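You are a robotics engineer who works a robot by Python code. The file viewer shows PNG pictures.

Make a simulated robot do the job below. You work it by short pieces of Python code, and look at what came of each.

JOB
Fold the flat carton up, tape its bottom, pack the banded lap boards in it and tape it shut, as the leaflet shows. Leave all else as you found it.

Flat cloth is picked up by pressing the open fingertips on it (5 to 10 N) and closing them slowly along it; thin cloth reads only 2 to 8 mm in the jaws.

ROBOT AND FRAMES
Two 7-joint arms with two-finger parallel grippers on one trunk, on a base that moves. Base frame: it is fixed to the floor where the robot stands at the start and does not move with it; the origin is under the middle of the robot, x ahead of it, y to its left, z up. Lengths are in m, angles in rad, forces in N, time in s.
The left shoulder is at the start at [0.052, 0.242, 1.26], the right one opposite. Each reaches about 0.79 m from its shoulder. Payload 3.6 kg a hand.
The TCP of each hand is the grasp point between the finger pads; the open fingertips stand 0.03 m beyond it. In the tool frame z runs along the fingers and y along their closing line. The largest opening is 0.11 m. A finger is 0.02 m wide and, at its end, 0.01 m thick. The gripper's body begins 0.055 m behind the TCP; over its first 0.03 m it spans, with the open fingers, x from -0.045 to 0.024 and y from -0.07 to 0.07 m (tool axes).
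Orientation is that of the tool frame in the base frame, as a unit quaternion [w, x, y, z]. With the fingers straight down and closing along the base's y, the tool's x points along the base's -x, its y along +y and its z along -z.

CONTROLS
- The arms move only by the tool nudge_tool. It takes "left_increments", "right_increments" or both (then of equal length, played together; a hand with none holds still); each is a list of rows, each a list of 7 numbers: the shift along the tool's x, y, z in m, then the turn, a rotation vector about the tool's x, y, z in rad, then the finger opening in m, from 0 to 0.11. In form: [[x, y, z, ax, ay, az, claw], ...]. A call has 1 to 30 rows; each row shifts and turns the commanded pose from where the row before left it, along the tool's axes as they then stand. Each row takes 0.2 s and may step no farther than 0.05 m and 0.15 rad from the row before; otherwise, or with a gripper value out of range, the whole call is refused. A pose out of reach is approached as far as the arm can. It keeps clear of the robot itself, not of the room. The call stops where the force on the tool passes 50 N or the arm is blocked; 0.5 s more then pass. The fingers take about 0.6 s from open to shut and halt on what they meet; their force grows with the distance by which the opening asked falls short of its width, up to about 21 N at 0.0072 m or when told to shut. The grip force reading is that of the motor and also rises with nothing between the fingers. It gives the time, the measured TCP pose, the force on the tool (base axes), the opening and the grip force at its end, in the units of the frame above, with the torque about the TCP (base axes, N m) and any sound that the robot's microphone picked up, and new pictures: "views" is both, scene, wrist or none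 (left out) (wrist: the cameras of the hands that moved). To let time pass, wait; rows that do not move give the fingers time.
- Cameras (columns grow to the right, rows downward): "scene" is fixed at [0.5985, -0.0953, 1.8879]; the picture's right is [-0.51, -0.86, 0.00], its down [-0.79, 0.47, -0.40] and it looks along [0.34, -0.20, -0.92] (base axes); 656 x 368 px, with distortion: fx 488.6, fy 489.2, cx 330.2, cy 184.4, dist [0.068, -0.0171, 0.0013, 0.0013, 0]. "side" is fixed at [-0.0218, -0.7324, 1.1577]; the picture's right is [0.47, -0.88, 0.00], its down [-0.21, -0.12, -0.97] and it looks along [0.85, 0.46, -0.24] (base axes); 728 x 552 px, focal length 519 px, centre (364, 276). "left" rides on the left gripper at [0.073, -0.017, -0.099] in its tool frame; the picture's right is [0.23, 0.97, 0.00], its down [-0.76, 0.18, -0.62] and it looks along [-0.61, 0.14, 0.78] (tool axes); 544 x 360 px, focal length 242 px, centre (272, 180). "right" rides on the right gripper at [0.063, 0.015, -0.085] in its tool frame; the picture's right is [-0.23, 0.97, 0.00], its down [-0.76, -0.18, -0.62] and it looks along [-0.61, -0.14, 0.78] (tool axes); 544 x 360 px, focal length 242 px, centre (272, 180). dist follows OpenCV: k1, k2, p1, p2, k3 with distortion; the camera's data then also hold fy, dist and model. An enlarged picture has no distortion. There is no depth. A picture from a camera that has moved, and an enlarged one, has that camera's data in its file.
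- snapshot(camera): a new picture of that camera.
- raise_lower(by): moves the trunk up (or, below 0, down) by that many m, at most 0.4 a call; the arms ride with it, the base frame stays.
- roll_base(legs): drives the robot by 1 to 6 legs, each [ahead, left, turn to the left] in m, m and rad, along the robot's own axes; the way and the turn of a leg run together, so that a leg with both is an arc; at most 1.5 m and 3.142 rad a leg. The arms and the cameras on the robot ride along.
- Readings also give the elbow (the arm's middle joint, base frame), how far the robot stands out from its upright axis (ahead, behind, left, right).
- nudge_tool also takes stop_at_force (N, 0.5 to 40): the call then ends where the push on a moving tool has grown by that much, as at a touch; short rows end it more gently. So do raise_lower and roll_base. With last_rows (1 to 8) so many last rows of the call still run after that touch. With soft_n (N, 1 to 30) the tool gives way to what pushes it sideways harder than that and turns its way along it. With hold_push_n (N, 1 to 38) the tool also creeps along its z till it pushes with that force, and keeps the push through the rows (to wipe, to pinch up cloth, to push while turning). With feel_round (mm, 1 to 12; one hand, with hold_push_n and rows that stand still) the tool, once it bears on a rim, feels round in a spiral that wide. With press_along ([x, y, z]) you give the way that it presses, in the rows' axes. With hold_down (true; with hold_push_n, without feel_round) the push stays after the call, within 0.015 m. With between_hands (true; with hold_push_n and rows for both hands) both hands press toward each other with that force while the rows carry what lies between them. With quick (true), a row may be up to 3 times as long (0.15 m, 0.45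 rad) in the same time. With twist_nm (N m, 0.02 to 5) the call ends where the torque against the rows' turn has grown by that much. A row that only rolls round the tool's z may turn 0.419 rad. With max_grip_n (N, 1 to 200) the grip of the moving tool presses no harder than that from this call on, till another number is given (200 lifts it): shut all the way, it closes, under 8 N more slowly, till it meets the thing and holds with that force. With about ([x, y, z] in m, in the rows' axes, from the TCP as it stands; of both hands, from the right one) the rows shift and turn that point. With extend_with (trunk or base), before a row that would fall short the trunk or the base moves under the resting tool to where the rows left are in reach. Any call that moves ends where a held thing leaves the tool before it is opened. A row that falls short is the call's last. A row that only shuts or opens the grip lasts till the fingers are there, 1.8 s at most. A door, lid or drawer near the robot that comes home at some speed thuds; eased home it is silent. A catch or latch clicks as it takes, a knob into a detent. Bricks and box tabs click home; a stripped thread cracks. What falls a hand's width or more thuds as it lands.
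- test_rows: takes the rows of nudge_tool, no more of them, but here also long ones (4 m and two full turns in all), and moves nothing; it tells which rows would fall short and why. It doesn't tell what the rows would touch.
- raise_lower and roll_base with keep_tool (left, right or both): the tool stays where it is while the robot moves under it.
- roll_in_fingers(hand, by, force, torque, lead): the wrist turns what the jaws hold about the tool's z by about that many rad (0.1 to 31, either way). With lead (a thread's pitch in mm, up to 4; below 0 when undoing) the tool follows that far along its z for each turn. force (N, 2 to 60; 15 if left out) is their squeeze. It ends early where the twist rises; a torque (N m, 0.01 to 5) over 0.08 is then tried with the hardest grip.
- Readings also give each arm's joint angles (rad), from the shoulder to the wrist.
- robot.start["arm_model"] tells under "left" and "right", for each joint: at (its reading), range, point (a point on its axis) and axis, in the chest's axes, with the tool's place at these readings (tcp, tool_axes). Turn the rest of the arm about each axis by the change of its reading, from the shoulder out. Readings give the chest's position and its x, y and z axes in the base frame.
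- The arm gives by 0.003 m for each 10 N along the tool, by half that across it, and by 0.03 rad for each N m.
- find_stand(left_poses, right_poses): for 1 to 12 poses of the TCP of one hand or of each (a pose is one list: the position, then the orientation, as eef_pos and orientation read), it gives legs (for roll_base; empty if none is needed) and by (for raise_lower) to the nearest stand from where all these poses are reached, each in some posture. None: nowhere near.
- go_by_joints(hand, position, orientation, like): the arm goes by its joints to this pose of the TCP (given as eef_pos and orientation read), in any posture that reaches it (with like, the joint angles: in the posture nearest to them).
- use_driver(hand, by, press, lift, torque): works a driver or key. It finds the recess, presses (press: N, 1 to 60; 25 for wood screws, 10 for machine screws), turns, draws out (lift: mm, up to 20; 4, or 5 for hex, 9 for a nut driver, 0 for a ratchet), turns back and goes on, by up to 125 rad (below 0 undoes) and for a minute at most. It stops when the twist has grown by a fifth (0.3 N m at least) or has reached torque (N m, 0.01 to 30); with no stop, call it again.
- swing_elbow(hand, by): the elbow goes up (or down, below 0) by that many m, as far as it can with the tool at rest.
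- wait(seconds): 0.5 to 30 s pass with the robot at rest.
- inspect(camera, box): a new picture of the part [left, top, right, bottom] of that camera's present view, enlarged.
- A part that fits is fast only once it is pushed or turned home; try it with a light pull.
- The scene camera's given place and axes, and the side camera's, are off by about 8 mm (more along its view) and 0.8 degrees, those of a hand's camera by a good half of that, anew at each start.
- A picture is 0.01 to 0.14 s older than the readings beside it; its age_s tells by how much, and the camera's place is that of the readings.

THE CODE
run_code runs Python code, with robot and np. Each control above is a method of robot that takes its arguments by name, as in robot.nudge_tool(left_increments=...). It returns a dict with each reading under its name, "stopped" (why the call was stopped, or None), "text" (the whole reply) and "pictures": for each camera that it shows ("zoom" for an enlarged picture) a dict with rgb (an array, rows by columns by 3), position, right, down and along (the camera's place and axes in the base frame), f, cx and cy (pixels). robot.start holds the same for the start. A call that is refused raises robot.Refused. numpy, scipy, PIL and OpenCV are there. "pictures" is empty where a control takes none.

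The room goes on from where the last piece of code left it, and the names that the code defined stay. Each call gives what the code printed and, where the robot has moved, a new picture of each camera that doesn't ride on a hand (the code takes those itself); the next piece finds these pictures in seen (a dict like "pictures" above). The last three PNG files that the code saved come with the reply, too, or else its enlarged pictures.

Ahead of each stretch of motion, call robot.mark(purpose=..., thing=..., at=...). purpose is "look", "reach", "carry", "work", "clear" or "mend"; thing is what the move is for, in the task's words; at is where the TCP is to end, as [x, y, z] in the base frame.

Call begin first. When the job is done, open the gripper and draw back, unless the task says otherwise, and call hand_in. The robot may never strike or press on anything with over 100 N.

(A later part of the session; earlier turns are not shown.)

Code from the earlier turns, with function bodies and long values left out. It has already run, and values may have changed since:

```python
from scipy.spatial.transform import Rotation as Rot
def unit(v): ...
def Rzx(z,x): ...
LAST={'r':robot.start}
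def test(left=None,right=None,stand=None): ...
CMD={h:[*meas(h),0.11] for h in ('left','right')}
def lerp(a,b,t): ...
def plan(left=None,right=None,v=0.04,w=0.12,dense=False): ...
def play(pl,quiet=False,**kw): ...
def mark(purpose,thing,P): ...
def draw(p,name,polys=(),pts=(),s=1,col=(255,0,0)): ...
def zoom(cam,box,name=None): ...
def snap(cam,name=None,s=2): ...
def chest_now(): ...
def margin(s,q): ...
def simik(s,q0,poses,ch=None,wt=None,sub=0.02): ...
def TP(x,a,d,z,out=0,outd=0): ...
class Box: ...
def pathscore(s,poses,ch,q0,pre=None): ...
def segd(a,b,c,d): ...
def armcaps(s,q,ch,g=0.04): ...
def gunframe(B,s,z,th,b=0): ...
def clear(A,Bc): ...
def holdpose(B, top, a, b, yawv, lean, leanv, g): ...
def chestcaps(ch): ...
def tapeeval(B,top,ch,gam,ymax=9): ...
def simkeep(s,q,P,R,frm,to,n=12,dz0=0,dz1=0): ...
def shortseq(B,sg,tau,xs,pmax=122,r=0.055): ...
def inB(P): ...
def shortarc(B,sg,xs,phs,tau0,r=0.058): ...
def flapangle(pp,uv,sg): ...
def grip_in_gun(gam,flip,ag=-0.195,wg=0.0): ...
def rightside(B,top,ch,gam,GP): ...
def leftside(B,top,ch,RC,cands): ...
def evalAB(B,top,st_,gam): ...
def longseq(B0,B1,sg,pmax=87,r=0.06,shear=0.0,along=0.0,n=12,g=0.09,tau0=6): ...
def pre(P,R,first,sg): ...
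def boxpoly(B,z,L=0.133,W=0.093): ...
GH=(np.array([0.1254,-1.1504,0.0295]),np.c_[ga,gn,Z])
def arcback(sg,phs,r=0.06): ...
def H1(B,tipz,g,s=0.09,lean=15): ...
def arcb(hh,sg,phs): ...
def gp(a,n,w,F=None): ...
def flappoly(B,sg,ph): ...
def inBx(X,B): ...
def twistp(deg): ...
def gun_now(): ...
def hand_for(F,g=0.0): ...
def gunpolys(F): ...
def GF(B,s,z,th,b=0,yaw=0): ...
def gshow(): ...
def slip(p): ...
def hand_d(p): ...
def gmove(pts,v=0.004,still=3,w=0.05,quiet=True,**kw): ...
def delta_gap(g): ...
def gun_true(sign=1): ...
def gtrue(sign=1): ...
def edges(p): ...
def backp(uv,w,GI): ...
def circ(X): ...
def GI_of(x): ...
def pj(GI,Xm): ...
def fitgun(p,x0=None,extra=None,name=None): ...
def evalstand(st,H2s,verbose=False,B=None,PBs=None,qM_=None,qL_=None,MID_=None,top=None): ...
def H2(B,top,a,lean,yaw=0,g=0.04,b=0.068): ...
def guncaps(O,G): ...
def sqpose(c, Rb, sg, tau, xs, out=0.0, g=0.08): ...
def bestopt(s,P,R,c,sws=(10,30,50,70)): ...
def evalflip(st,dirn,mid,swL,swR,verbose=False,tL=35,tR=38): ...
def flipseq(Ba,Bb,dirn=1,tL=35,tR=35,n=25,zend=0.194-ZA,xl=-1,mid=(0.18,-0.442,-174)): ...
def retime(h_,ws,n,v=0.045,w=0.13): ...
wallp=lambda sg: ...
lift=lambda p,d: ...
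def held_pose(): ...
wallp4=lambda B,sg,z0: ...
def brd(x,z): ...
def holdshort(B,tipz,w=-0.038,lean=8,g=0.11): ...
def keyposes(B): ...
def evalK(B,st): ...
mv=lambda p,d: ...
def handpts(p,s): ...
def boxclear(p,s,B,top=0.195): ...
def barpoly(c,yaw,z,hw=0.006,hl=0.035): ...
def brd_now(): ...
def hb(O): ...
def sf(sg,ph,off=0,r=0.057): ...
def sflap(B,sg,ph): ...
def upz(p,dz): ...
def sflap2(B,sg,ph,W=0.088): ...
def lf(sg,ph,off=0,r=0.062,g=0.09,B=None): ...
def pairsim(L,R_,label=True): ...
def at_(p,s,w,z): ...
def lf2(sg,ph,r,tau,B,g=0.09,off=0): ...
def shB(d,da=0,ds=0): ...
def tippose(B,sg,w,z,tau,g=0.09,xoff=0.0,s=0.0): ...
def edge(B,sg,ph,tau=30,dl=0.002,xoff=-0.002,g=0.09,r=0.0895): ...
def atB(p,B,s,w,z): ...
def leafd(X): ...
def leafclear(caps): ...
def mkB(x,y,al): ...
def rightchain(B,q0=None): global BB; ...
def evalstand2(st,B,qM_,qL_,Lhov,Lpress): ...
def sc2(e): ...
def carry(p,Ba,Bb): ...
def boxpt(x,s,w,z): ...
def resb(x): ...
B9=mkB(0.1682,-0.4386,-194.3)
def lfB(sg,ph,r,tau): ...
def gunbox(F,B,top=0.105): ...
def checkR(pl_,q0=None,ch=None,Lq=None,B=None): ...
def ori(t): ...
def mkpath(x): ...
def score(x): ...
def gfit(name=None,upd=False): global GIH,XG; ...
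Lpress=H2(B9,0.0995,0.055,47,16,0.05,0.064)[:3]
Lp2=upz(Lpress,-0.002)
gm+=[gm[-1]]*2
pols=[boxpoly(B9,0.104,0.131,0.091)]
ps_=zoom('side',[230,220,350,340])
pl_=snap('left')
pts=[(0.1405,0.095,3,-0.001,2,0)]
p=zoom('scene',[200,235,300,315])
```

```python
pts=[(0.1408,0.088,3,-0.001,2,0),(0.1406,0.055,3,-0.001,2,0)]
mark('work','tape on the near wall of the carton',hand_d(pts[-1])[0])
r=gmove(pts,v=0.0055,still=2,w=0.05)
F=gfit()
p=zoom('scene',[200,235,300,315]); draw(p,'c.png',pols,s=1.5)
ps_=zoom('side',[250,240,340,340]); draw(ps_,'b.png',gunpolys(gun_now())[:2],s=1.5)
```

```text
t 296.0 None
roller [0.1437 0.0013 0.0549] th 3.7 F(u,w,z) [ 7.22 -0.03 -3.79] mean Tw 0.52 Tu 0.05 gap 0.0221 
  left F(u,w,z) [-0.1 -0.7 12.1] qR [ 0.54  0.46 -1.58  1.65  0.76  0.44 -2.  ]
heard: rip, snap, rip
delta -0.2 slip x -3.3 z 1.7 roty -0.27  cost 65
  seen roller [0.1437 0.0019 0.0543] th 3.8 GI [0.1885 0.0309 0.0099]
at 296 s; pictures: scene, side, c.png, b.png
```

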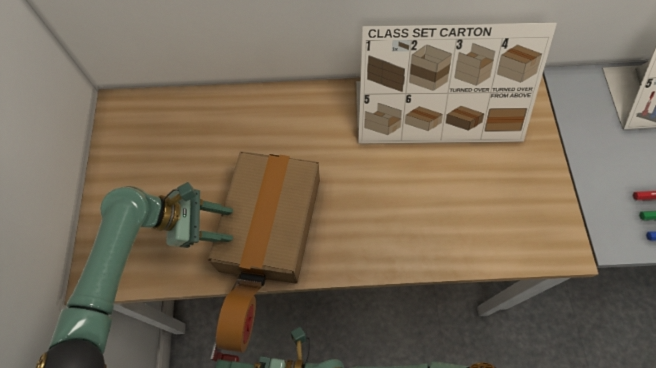

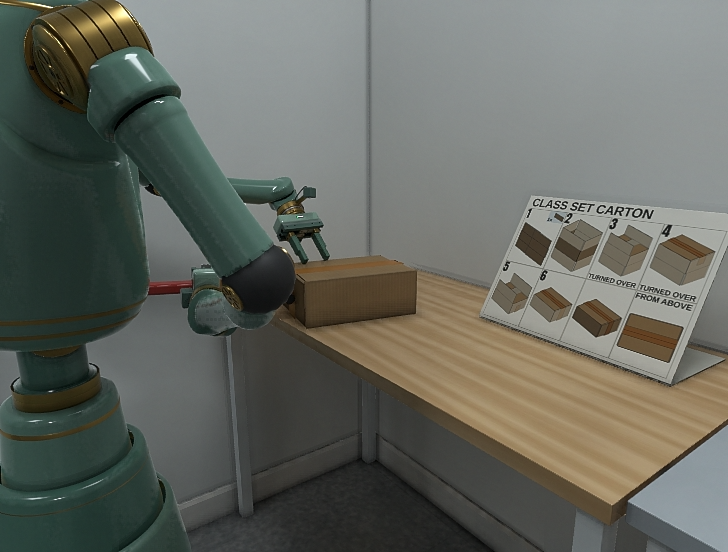

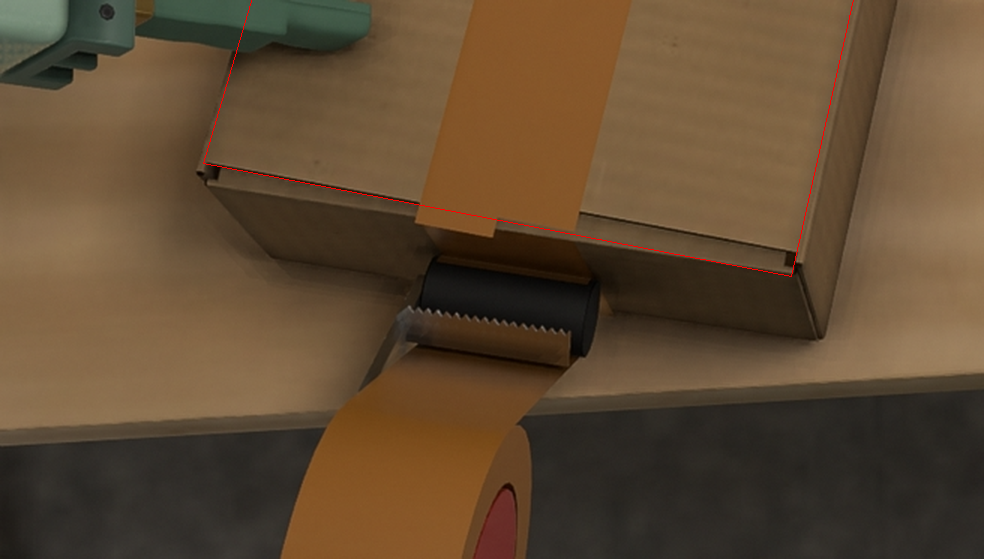

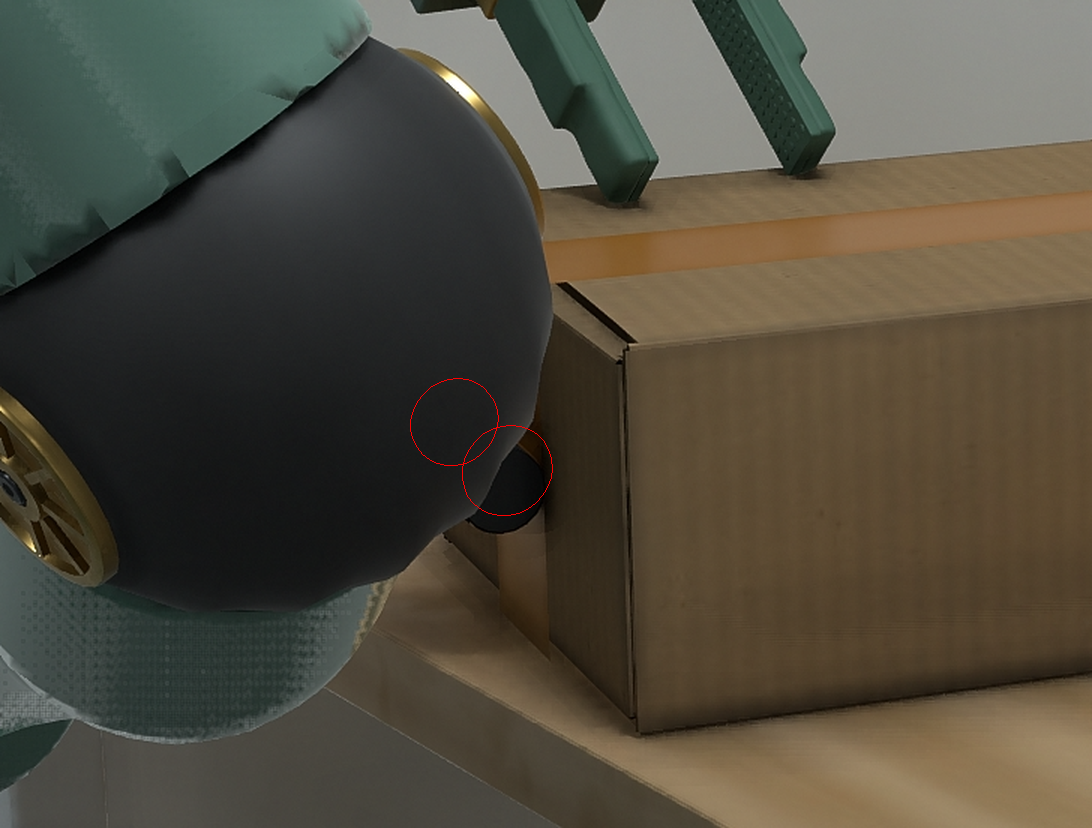

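```python
pts=[(0.1432,0.055,9,-0.001,2,0),(0.1434,0.055,30,-0.001,2,0),(0.1434,0.055,50,-0.001,2,0)]
gm=plan(right=[hand_d(p_) for p_ in pts],v=0.017,w=0.085,dense=True)['right']; gm+=[gm[-1]]*2
mark('work','cut the tape on the near wall of the carton',gm[-1][0])
r=play({'right':gm}); gshow()
F=gfit()
p=zoom('scene',[200,235,300,315]); draw(p,'c.png',pols,s=1.5)
ps_=zoom('side',[240,230,350,340]); draw(ps_,'b.png',gunpolys(gun_now())[:2]+gunpolys(gun_now())[5:],s=1.5)
pl_=snap('left'); draw(pl_,'a.png',[],s=2)
```

```text
t 298.5 stopped None
L P [ 0.1307 -0.3418  0.1324] dcmd [-0.6  0.7 -7.1] [0.8 0.  0.1] F [ 0.  -0.3 11.5] T [-0.23 -0.    0.04] gap 0.05 0.1
   q [ 1.02  0.2  -0.73  0.71  2.   -1.61  2.11] elb [-0.16 -0.17  0.31]
R P [-0.0704 -0.3922  0.2194] dcmd [ 0.6 -0.1 -1.2] [ 0.1 -0.1 -0.1] F [-2.4  0.2 -4.7] T [0.07 0.46 0.04] gap 0.0219 20.4
   q [ 0.82  0.61 -1.49  1.93  1.35  0.19 -1.36] elb [-0.16 -0.85  0.28]
base [-0.4408 -0.485   5.5535] out [0.65, 0.297, 0.359, 0.459] chest [-0.408 -0.481  0.481] ["right joints allow a turn about the tool's z of: [4.538, -4.363]", 'heard: snap']
roller [ 0.1443 -0.0013  0.056 ] th 50.1 F(u,w,z) [ 1.04  0.23 -3.85] mean Tw 0.46 Tu 0.04 gap 0.0219 
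delta -0.4 slip x -3.1 z 2.1 roty 0.20  cost 56
  seen roller [ 0.1451 -0.0019  0.0551] th 50.5 GI [0.1887 0.0315 0.0088]
at 299 s; pictures: scene, side, c.png, b.png, a.png
```

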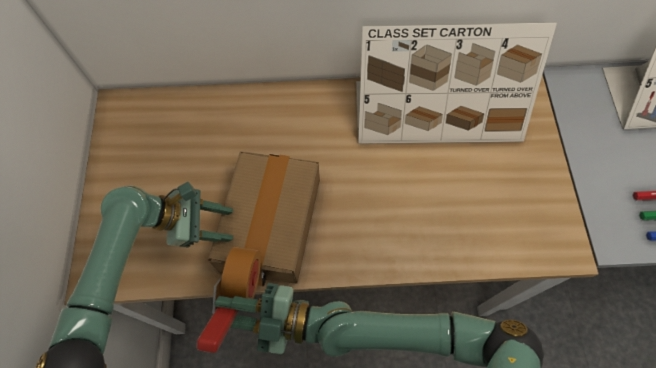

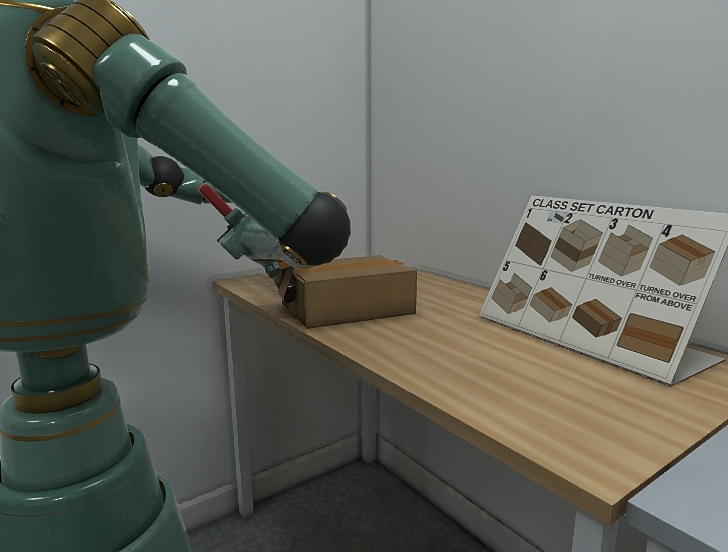

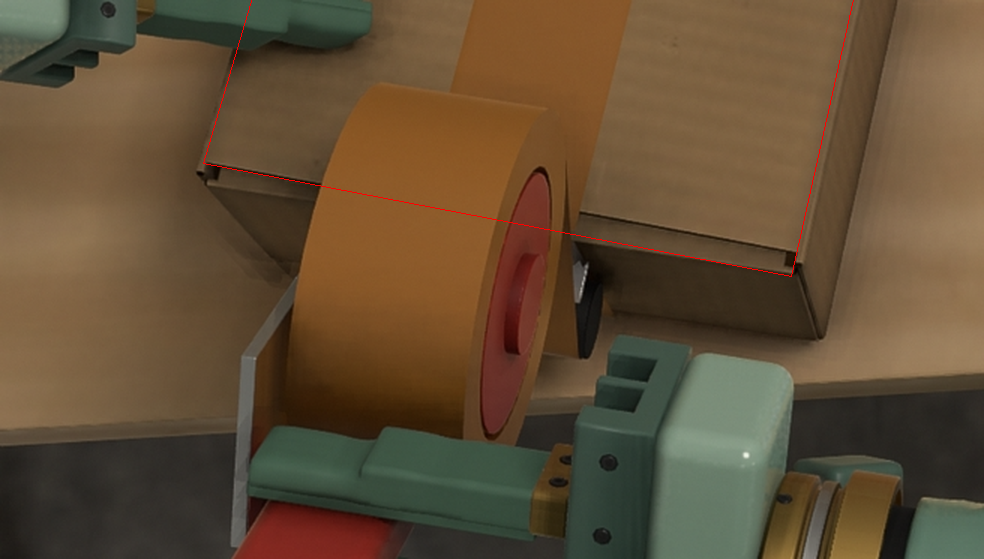

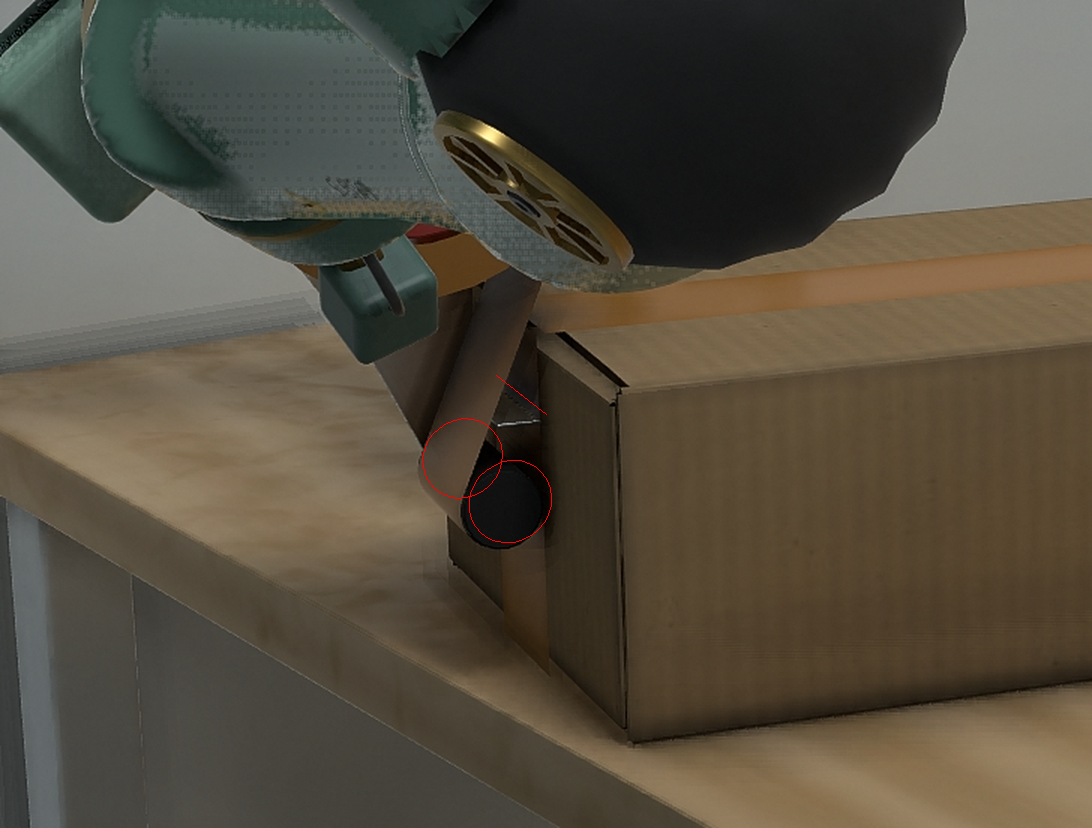

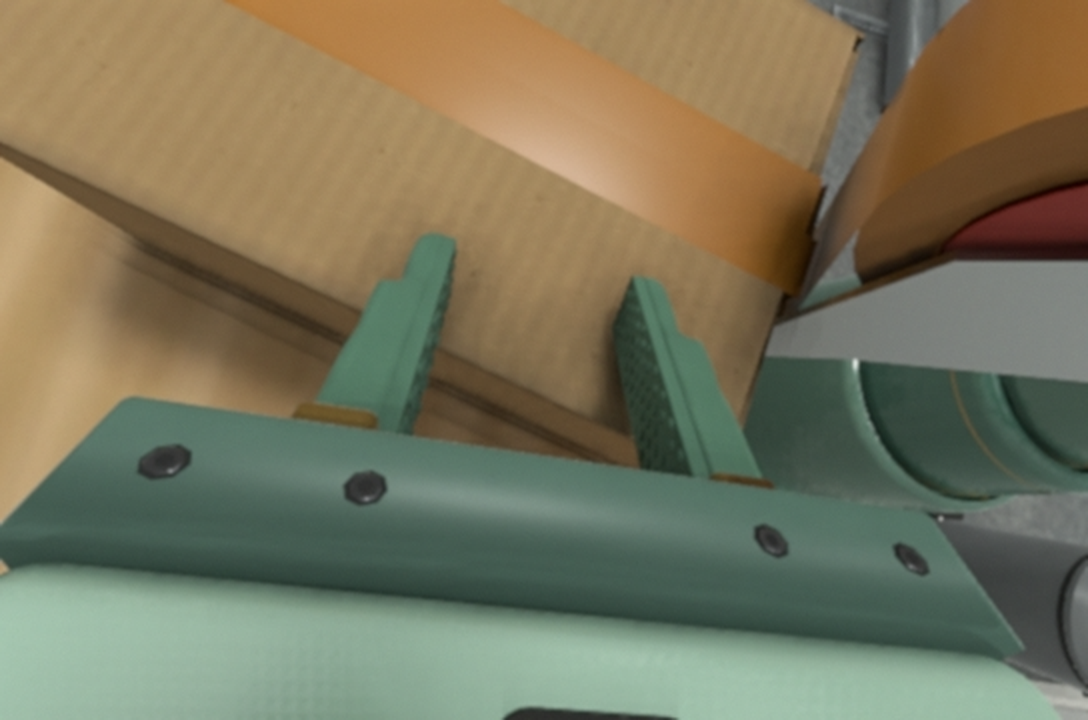

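```python
c=chest_now()
GIH=GI_of([0,-3.3,2.0,0.0])
HOME=hand_for(GH); print(HOME[0])
k1=hand_d((0.172,0.062,52,-0.003,2,0)); k2=hand_d((0.178,0.09,58,-0.07,0,0))
def ori2(t): return lerp(k2,HOME,t)[1]
wR=[k1,k2,(np.array([-0.03,-0.61,0.25]),ori2(0.3),0.0),(np.array([0.06,-0.79,0.19]),ori2(0.68),0.0),(np.array([0.112,-0.925,0.115]),ori2(0.95),0.0),upz(HOME,0.04),upz(HOME,0.014)]
pR=plan(right=wR,v=[0.018,0.035,0.045,0.045,0.045,0.035,0.02],w=0.12,dense=True)['right']
o=checkR(pR); t=test(right=pR+[HOME])
```

```text
[ 0.1236 -0.9593  0.0388]
[-0.086 -0.389  0.226] [ 0.73  0.61 -1.4   1.99  1.69  0.11 -1.7 ] m 0.52 e0.000 roller [ 0.009 -0.401  0.06 ] leaf 0.435 roller box 0.016 roller zmin 0.045 L 0.063 ch 0.100
[-0.094 -0.406  0.239] [ 0.79  0.68 -1.48  2.08  1.82  0.2  -1.8 ] m 0.44 e0.000 roller [-0.005 -0.416  0.069] leaf 0.440 roller box 0.026 roller zmin 0.054 L 0.082 ch 0.098
[-0.096 -0.436  0.256] [ 0.79  0.79 -1.46  2.18  1.85  0.2  -1.76] m 0.34 e0.000 roller [-0.016 -0.446  0.082] leaf 0.436 roller box 0.029 roller zmin 0.067 L 0.106 ch 0.096
[-0.09  -0.47   0.264] [ 0.85  0.92 -1.47  2.25  1.93  0.17 -1.72] m 0.27 e0.000 roller [-0.017 -0.489  0.088] leaf 0.421 roller box 0.020 roller zmin 0.072 L 0.131 ch 0.104
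[-0.073 -0.51   0.26 ] [ 0.99  1.05 -1.55  2.27  2.06  0.09 -1.7 ] m 0.25 e0.000 roller [-0.007 -0.549  0.084] leaf 0.391 roller box 0.023 plate zmin 0.067 L 0.162 ch 0.129
[-0.056 -0.549  0.256] [ 1.15  1.16 -1.65  2.26  2.15 -0.02 -1.64] m 0.25 e0.000 roller [ 0.003 -0.608  0.084] leaf 0.365 roller box 0.067 plate zmin 0.064 L 0.200 ch 0.157
[-0.039 -0.589  0.252] [ 1.32  1.25 -1.77  2.23  2.19 -0.17 -1.54] m 0.29 e0.000 roller [ 0.013 -0.668  0.086] leaf 0.346 roll box 0.110 plate zmin 0.064 L 0.236 ch 0.186
[-0.022 -0.627  0.244] [ 1.43  1.3  -1.82  2.16  2.19 -0.34 -1.43] m 0.35 e0.000 roller [ 0.023 -0.724  0.086] leaf 0.326 roll box 0.144 plate zmin 0.063 L 0.267 ch 0.212
[-0.004 -0.662  0.233] [ 1.5   1.32 -1.85  2.08  2.2  -0.5  -1.34] m 0.43 e0.000 roller [ 0.034 -0.778  0.085] leaf 0.307 roll box 0.166 plate zmin 0.060 L 0.291 ch 0.241
[ 0.014 -0.698  0.221] [ 1.54  1.32 -1.86  1.98  2.2  -0.65 -1.28] m 0.53 e0.000 roller [ 0.046 -0.83   0.085] leaf 0.289 roll box 0.190 plate zmin 0.059 L 0.298 ch 0.271
[ 0.032 -0.734  0.209] [ 1.58  1.3  -1.88  1.87  2.21 -0.8  -1.23] m 0.64 e0.000 roller [ 0.058 -0.88   0.088] leaf 0.271 roll box 0.198 handle zmin 0.060 L 0.310 ch 0.302
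[ 0.05  -0.77   0.197] [ 1.6   1.27 -1.9   1.76  2.21 -0.93 -1.2 ] m 0.65 e0.000 roller [ 0.07  -0.929  0.092] leaf 0.254 roll box 0.206 handle zmin 0.062 L 0.327 ch 0.334
[ 0.066 -0.806  0.181] [ 1.61  1.23 -1.92  1.62  2.21 -1.03 -1.2 ] m 0.65 e0.000 roller [ 0.081 -0.976  0.094] leaf 0.236 roll box 0.219 handle zmin 0.062 L 0.349 ch 0.340
[ 0.08  -0.843  0.161] [ 1.6   1.17 -1.95  1.48  2.2  -1.1  -1.22] m 0.62 e0.000 roller [ 0.091 -1.022  0.092] leaf 0.219 roll box 0.236 handle zmin 0.059 L 0.363 ch 0.337
[ 0.095 -0.88   0.14 ] [ 1.57  1.1  -1.97  1.31  2.19 -1.15 -1.25] m 0.60 e0.000 roller [ 0.102 -1.065  0.092] leaf 0.201 roll box 0.260 handle zmin 0.057 L 0.363 ch 0.333
[ 0.109 -0.917  0.119] [ 1.53  1.01 -1.99  1.1   2.2  -1.2  -1.31] m 0.58 e0.000 roller [ 0.113 -1.106  0.092] leaf 0.183 roll box 0.288 handle zmin 0.056 L 0.363 ch 0.326
[ 0.118 -0.943  0.096] [ 1.45  0.92 -1.98  0.9   2.23 -1.21 -1.4 ] m 0.58 e0.000 roller [ 0.121 -1.134  0.08 ] leaf 0.168 roll box 0.311 handle zmin 0.044 L 0.363 ch 0.318
[ 0.124 -0.959  0.073] [ 1.36  0.83 -1.96  0.69  2.27 -1.22 -1.5 ] m 0.59 e0.000 roller [ 0.125 -1.15   0.063] leaf 0.156 roll box 0.326 handle zmin 0.027 L 0.363 ch 0.307
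[ 0.124 -0.959  0.053] [ 1.3   0.77 -1.94  0.57  2.31 -1.2  -1.57] m 0.53 e0.000 roller [ 0.125 -1.15   0.044] leaf 0.151 roll box 0.326 handle zmin 0.007 L 0.363 ch 0.298
every row is in reach
at 299 s; pictures: scene, side
```

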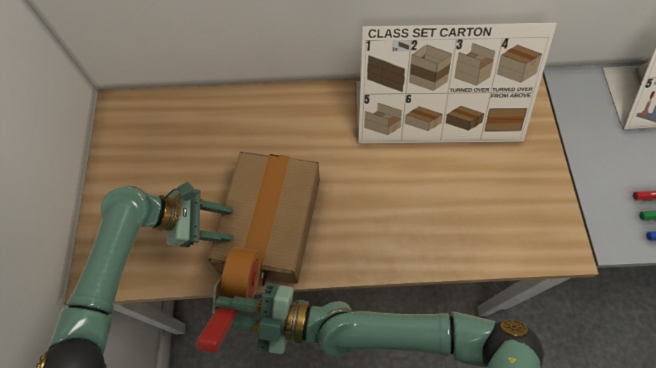

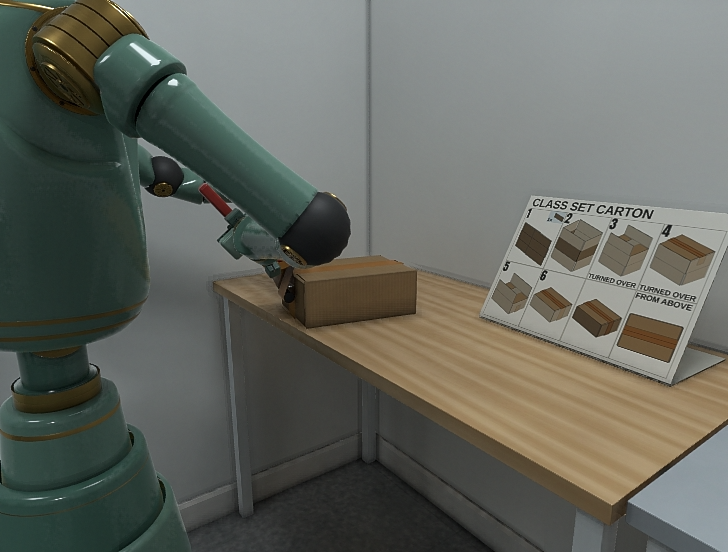

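```python
mark('carry','tape gun',HOME[0])
r=play({'right':pR[:4]}); gshow()
p=zoom('scene',[200,235,300,315]); draw(p,'c.png',[],s=1.5)
ps_=zoom('side',[240,230,350,340]); draw(ps_,'b.png',[],s=1.5)
pr_=snap('right'); draw(pr_,'a.png',[],s=2)
```

```text
t 299.9 stopped None
L P [ 0.1308 -0.3417  0.1324] dcmd [-0.7  0.6 -7.1] [0.8 0.  0.1] F [-0.4 -0.8 13.2] T [-0.21 -0.   -0.02] gap 0.05 0.0
   q [ 1.02  0.2  -0.73  0.71  2.   -1.61  2.11] elb [-0.16 -0.17  0.31]
R P [-0.0883 -0.4701  0.2647] dcmd [-1.4 -0.1 -0.9] [0.1 0.3 0.2] F [ 0.3  0.  -3.2] T [0.01 0.23 0.03] gap 0.0219 20.7
   q [ 0.9   0.92 -1.53  2.25  1.89  0.22 -1.7 ] elb [-0.18 -0.93  0.33]
base [-0.4408 -0.485   5.5535] out [0.65, 0.297, 0.359, 0.535] chest [-0.408 -0.481  0.481] ["right joints allow a turn about the tool's z of: [5.585, -1.396]"]
roller [ 0.1648 -0.0943  0.0891] th 57.8 F(u,w,z) [-0.29  0.12 -3.2 ]  Tw 0.22 Tu 0.05 gap 0.0219
at 300 s; pictures: scene, side, c.png, b.png, a.png
```

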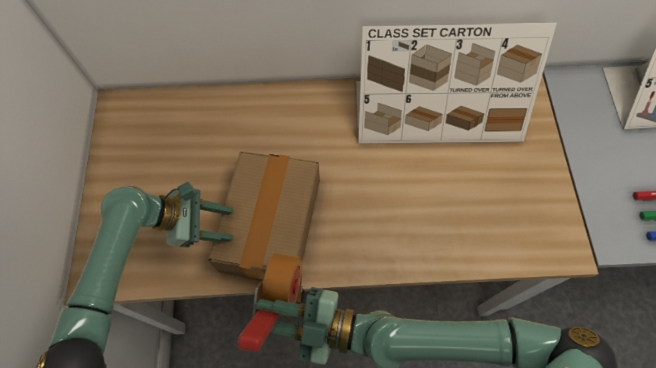

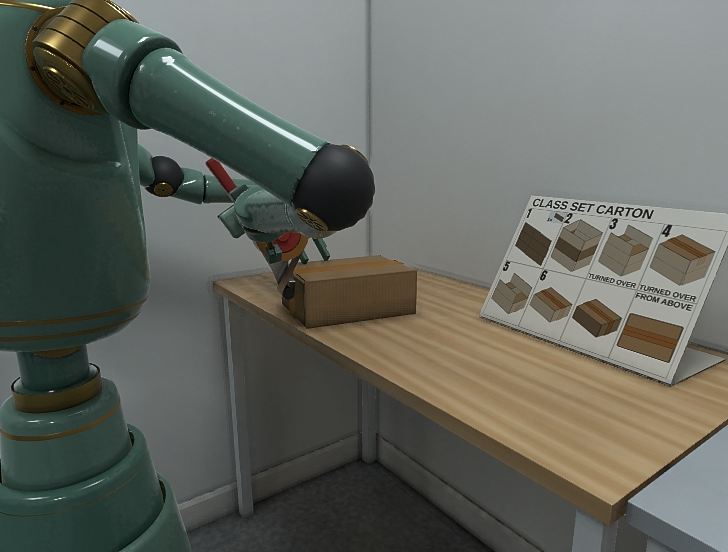

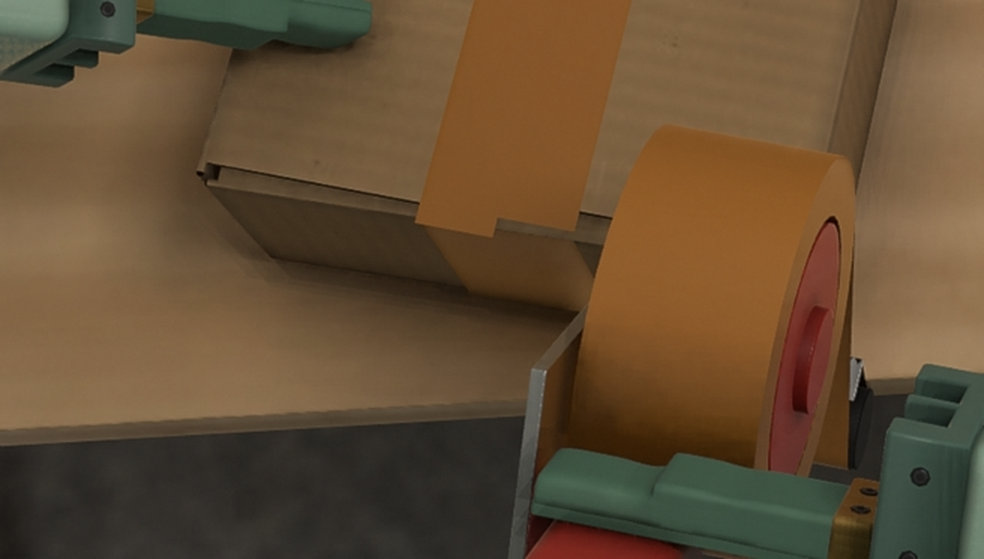

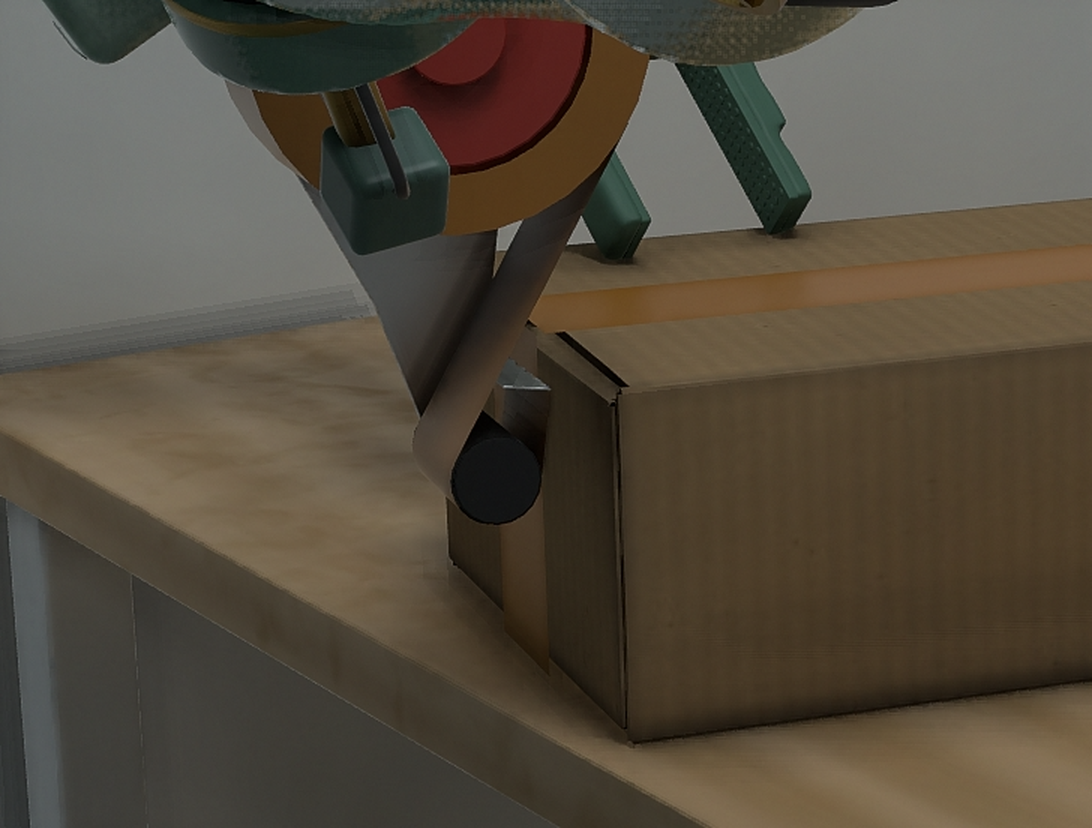

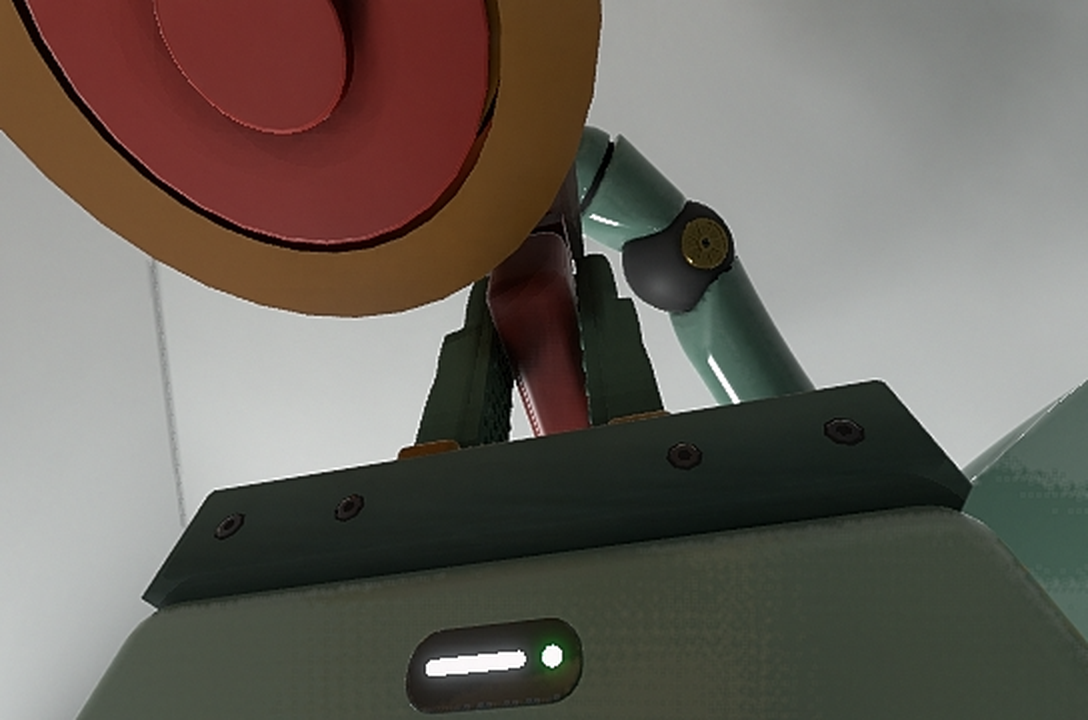

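```python
mark('carry','tape gun',HOME[0])
r=play({'right':pR[4:9]},quiet=True); gshow()
ps_=zoom('side',[266,258,326,334]); draw(ps_,'b.png',[],s=2)
pts_=[B9.P(0.1318,w_,z_) for w_ in (-0.03,) for z_ in (0.101,0.08,0.06,0.04,0.02,0.0)]
draw(ps_,'a.png',[],pts=pts_,s=2)
p=zoom('scene',[225,255,285,290]); draw(p,'c.png',[],s=2)
```

```text
roller [ 0.0469 -0.3622  0.085 ] th 55.4 F(u,w,z) [-0.43  0.11 -4.  ]  Tw 0.21 Tu -0.09 gap 0.0219
at 301 s; pictures: scene, side, b.png, a.png, c.png
```

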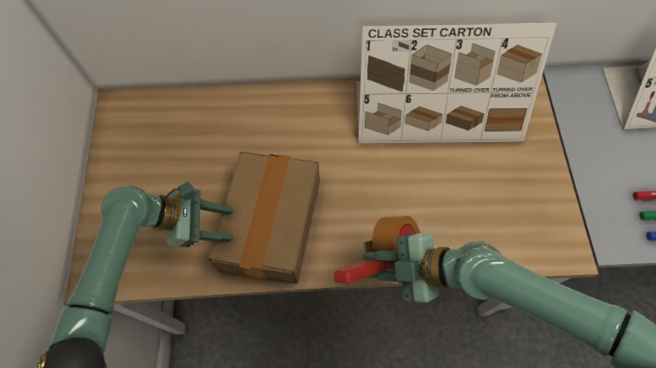

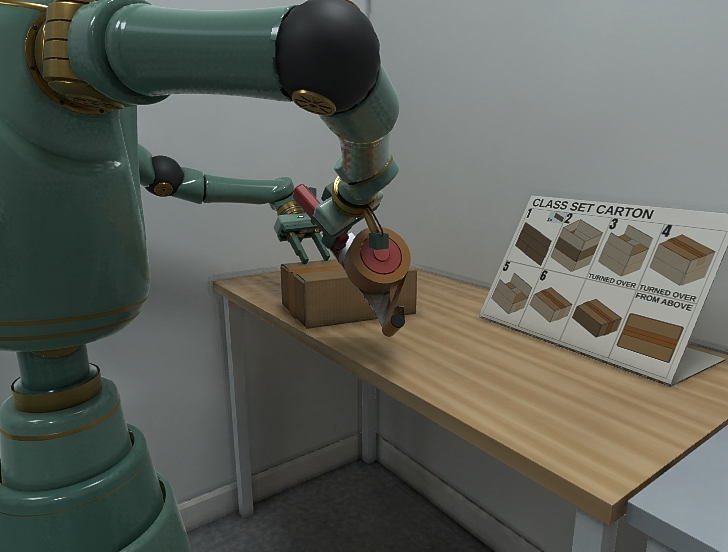

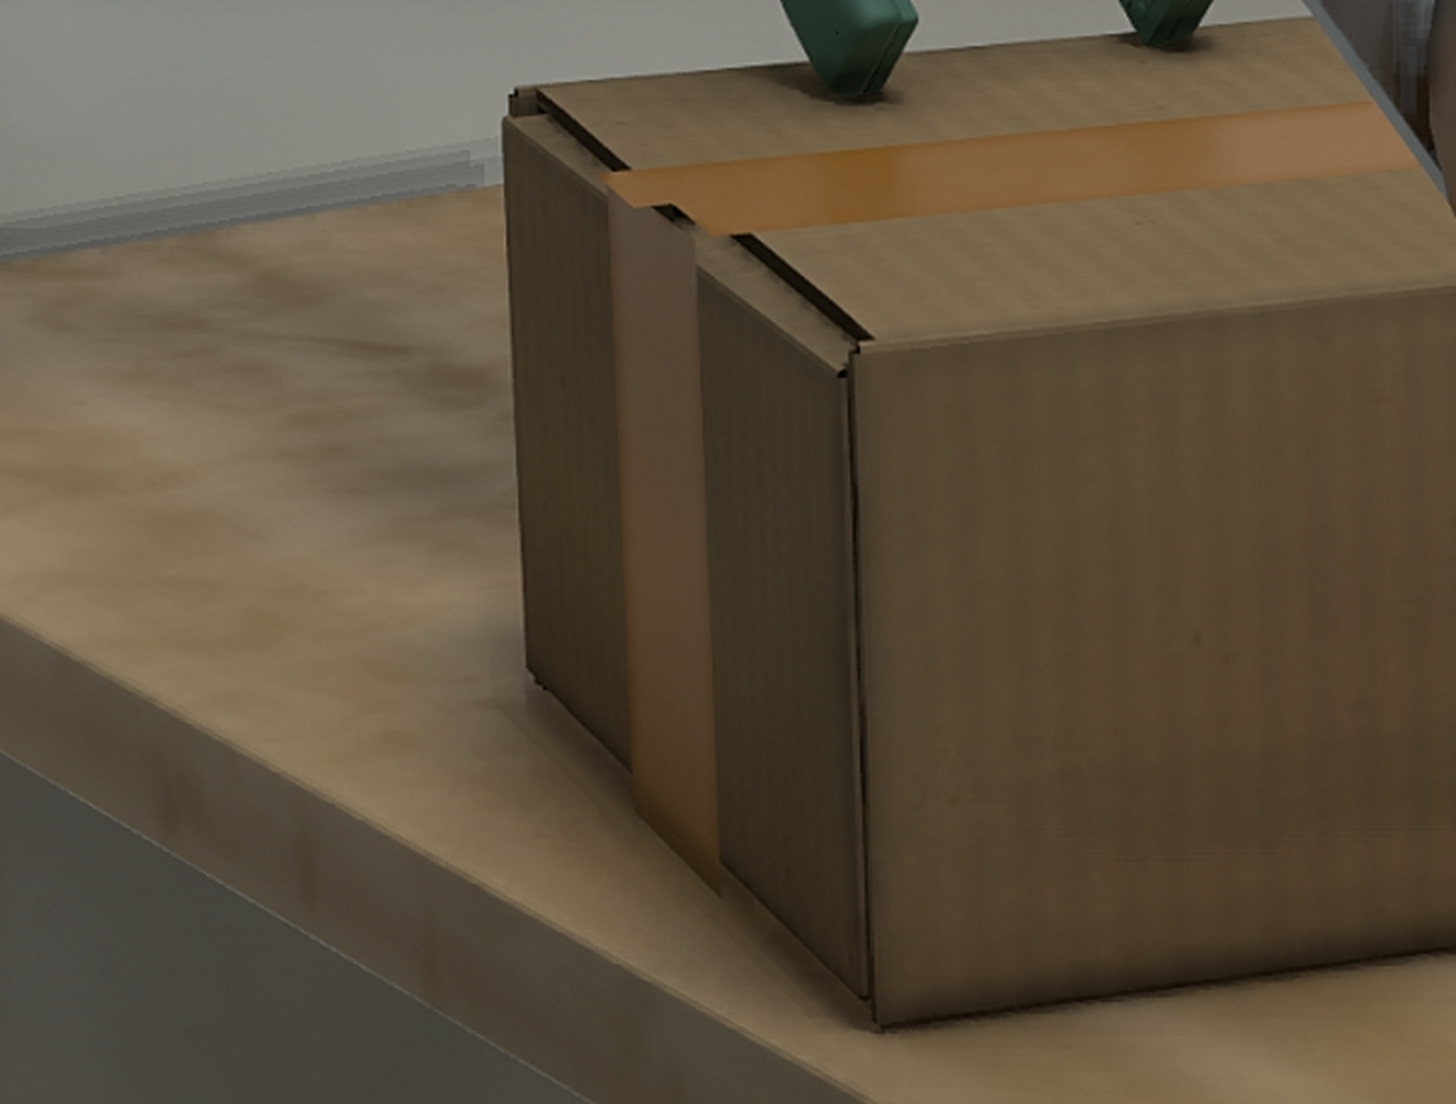

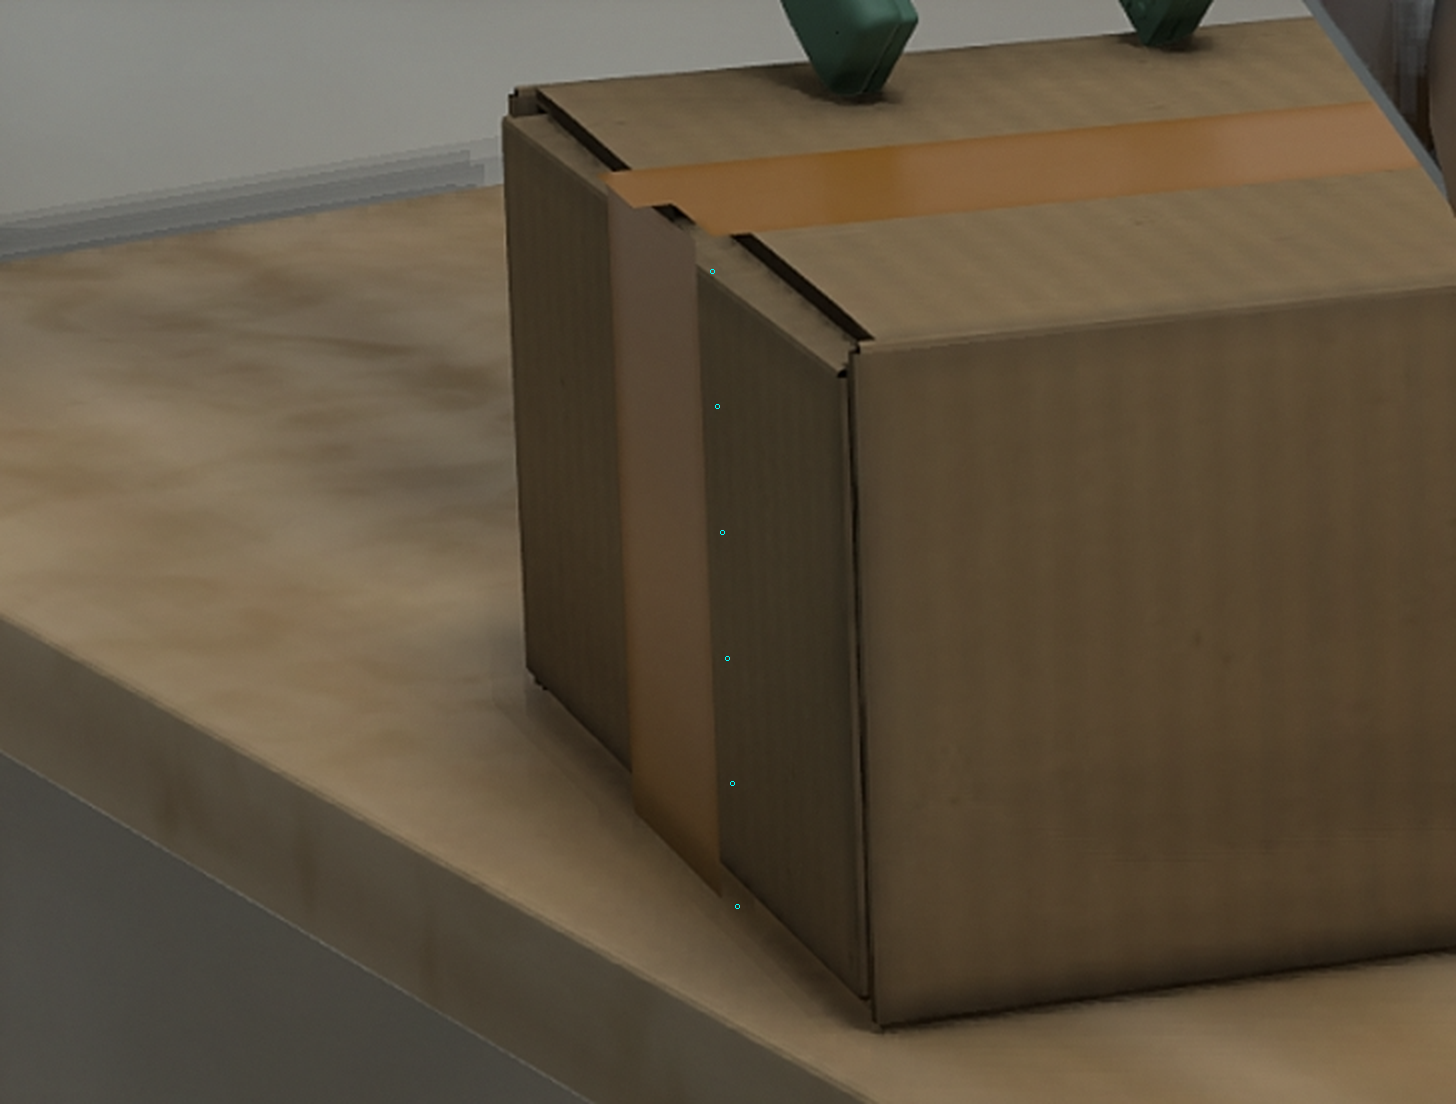

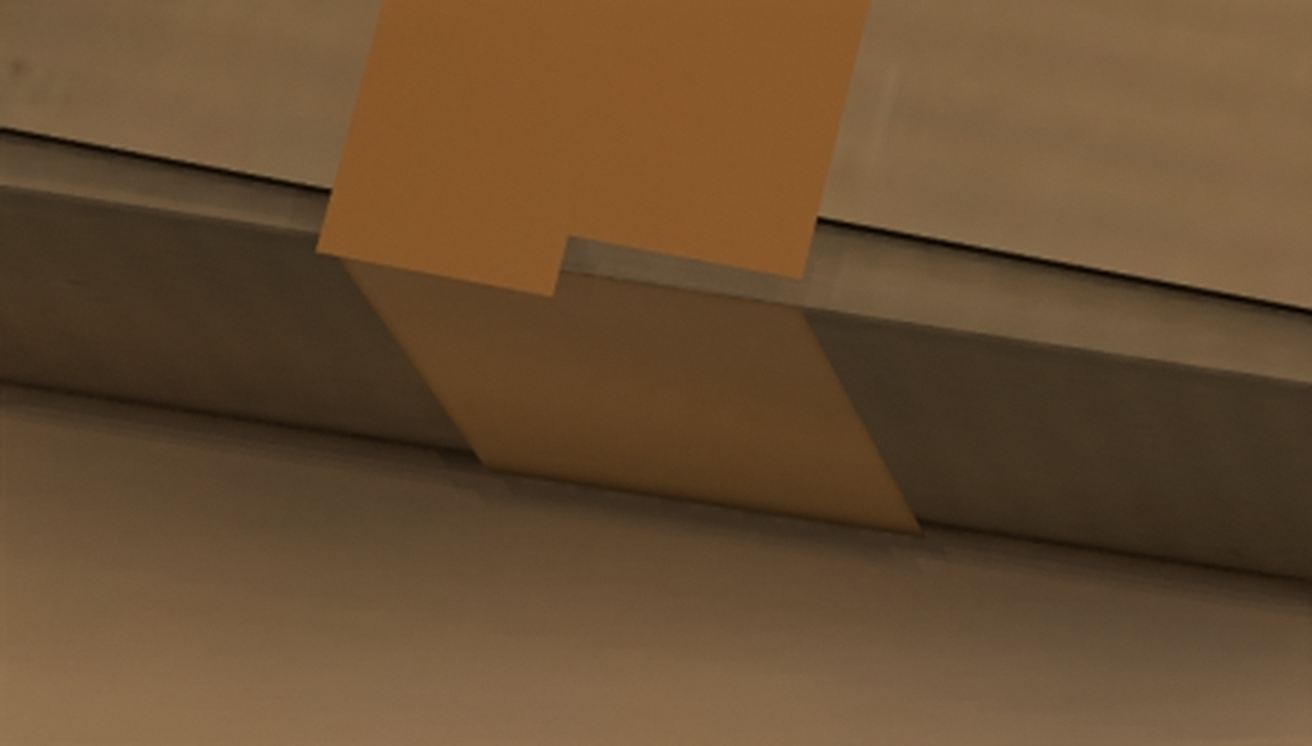

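```python
rest_=pR[9:]
L0=tuple(CMD['left'])
Rl_=Rzx(unit(L0[1][:,2]+np.array([0.35,0.15,-0.1])),L0[1][:,0])
wL=[(L0[0]+[0,0.002,0.025],L0[1],0.05),(L0[0]+[-0.03,0.02,0.075],lerp(L0,(L0[0],Rl_,0),0.4)[1],0.065),(np.array([0.01,-0.3,0.26]),Rl_,0.08)]
pL=retime('left',wL,len(rest_),v=[0.015,0.03,0.035])
while len(pL)>len(rest_): pL.pop(-2)
oL=simik('left',LAST['r']['left_joint angles'],pL)
for q,o_ in zip(pL,oL): print(np.round(q[0],3),np.round(o_[0],2),'m %.2f'%margin('left',o_[0]),np.round(o_[1],2),np.round(o_[2],2),'box %.3f'%boxclear(q,'left',B9,0.105))
assert max(max(o_[1][1],o_[2][1]) for o_ in oL)<-0.085 and len(pL)==len(rest_)
mark('carry','tape gun',HOME[0])
r=play({'left':pL,'right':rest_}); gshow()
F=gfit('a.png'); print(F[0],GH[0]); print(np.round(F[1],3))
ps_=zoom('side',[430,320,690,490]); draw(ps_,'b.png',gunpolys(GH),s=1.5)
```

```text
[ 0.13  -0.34   0.136] [ 1.02  0.21 -0.74  0.72  1.99 -1.61  2.13] m 0.61 [-0.16 -0.17  0.31] [ 0.13 -0.2   0.27] box 0.003
[ 0.13  -0.339  0.146] [ 1.03  0.22 -0.74  0.77  2.   -1.63  2.17] m 0.62 [-0.16 -0.16  0.32] [ 0.13 -0.2   0.28] box 0.013
[ 0.124 -0.336  0.16 ] [ 0.99  0.28 -0.75  0.93  1.98 -1.61  2.26] m 0.69 [-0.17 -0.14  0.31] [ 0.12 -0.2   0.29] box 0.026
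[ 0.114 -0.33   0.177] [ 0.96  0.37 -0.76  1.12  1.95 -1.57  2.38] m 0.63 [-0.18 -0.12  0.3 ] [ 0.1  -0.2   0.31] box 0.041
[ 0.104 -0.324  0.193] [ 0.93  0.44 -0.76  1.29  1.91 -1.54  2.48] m 0.53 [-0.2 -0.1  0.3] [ 0.08 -0.19  0.33] box 0.057
[ 0.088 -0.318  0.208] [ 0.9   0.51 -0.76  1.45  1.86 -1.5   2.58] m 0.42 [-0.21 -0.08  0.3 ] [ 0.05 -0.19  0.35] box 0.070
[ 0.069 -0.314  0.221] [ 0.86  0.59 -0.76  1.62  1.8  -1.48  2.68] m 0.32 [-0.23 -0.06  0.3 ] [ 0.03 -0.19  0.36] box 0.085
[ 0.049 -0.309  0.234] [ 0.83  0.66 -0.75  1.77  1.75 -1.45  2.79] m 0.22 [-0.24 -0.04  0.3 ] [-0.   -0.19  0.38] box 0.103
[ 0.03  -0.305  0.247] [ 0.81  0.72 -0.74  1.9   1.7  -1.44  2.89] m 0.11 [-0.25 -0.03  0.31] [-0.03 -0.19  0.39] box 0.122
[ 0.01 -0.3   0.26] [ 0.79  0.79 -0.74  2.03  1.65 -1.43  2.99] m 0.01 [-0.27 -0.01  0.32] [-0.06 -0.19  0.4 ] box 0.140
Traceback (most recent call last):
  File "code215", line 9, in <module>
    assert max(max(o_[1][1],o_[2][1]) for o_ in oL)<-0.085 and len(pL)==len(rest_)
           ^^^^^^^^^^^^^^^^^^^^^^^^^^^^^^^^^^^^^^^^^^^^^^^^^^^^^^^^^^^^^^^^^^^^^^^
AssertionError
at 301 s; pictures: none, as the robot has not moved
```

```python
cands=[]
for (P_,zt) in [((0.10,-0.31,0.25),(0.25,-0.35,-0.9)),((0.11,-0.29,0.24),(0.2,-0.15,-0.95)),((0.08,-0.31,0.25),(0.45,-0.25,-0.85)),((0.12,-0.30,0.25),(0.4,-0.3,-0.85))]:
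    Rl_=Rot.align_vectors([unit(np.array(zt))],[L0[1][:,2]])[0].as_matrix()@L0[1]
    wL=[(L0[0]+[0,0.002,0.025],L0[1],0.05),(L0[0]*0.5+np.array(P_)*0.5+[0,0,0.005],lerp(L0,(L0[0],Rl_,0),0.45)[1],0.065),(np.array(P_),Rl_,0.08)]
    pL=retime('left',wL,len(rest_),v=[0.015,0.03,0.035])
    oL=simik('left',LAST['r']['left_joint angles'],pL)
    print(P_,len(pL),np.round(oL[-1][0],2),'ymax %.3f'%max(max(o_[1][1],o_[2][1]) for o_ in oL),'m %.2f'%min(margin('left',o_[0]) for o_ in oL),'q4min %.2f'%min(o_[0][3] for o_ in oL),'box %.3f'%boxclear(pL[-1],'left',B9,0.105),'err %.3f'%max(o_[3] for o_ in oL))
    cands.append(pL)
```

```text
(0.1, -0.31, 0.25) 10 [ 1.13  0.52 -0.95  1.55  1.71 -1.72  2.95] ymax -0.080 m 0.05 q4min 0.71 box 0.104 err 0.000
(0.11, -0.29, 0.24) 10 [ 1.23  0.47 -1.07  1.45  1.72 -1.86  3.  ] ymax -0.092 m 0.00 q4min 0.72 box 0.098 err 0.000
(0.08, -0.31, 0.25) 10 [ 0.67  0.14 -0.33  1.82  1.25 -2.22  3.  ] ymax -0.073 m 0.00 q4min 0.72 box 0.097 err 0.006
(0.12, -0.3, 0.25) 10 [ 1.08  0.53 -0.92  1.6   1.5  -1.61  2.97] ymax -0.077 m 0.03 q4min 0.72 box 0.099 err 0.000
at 301 s; pictures: none, as the robot has not moved
```

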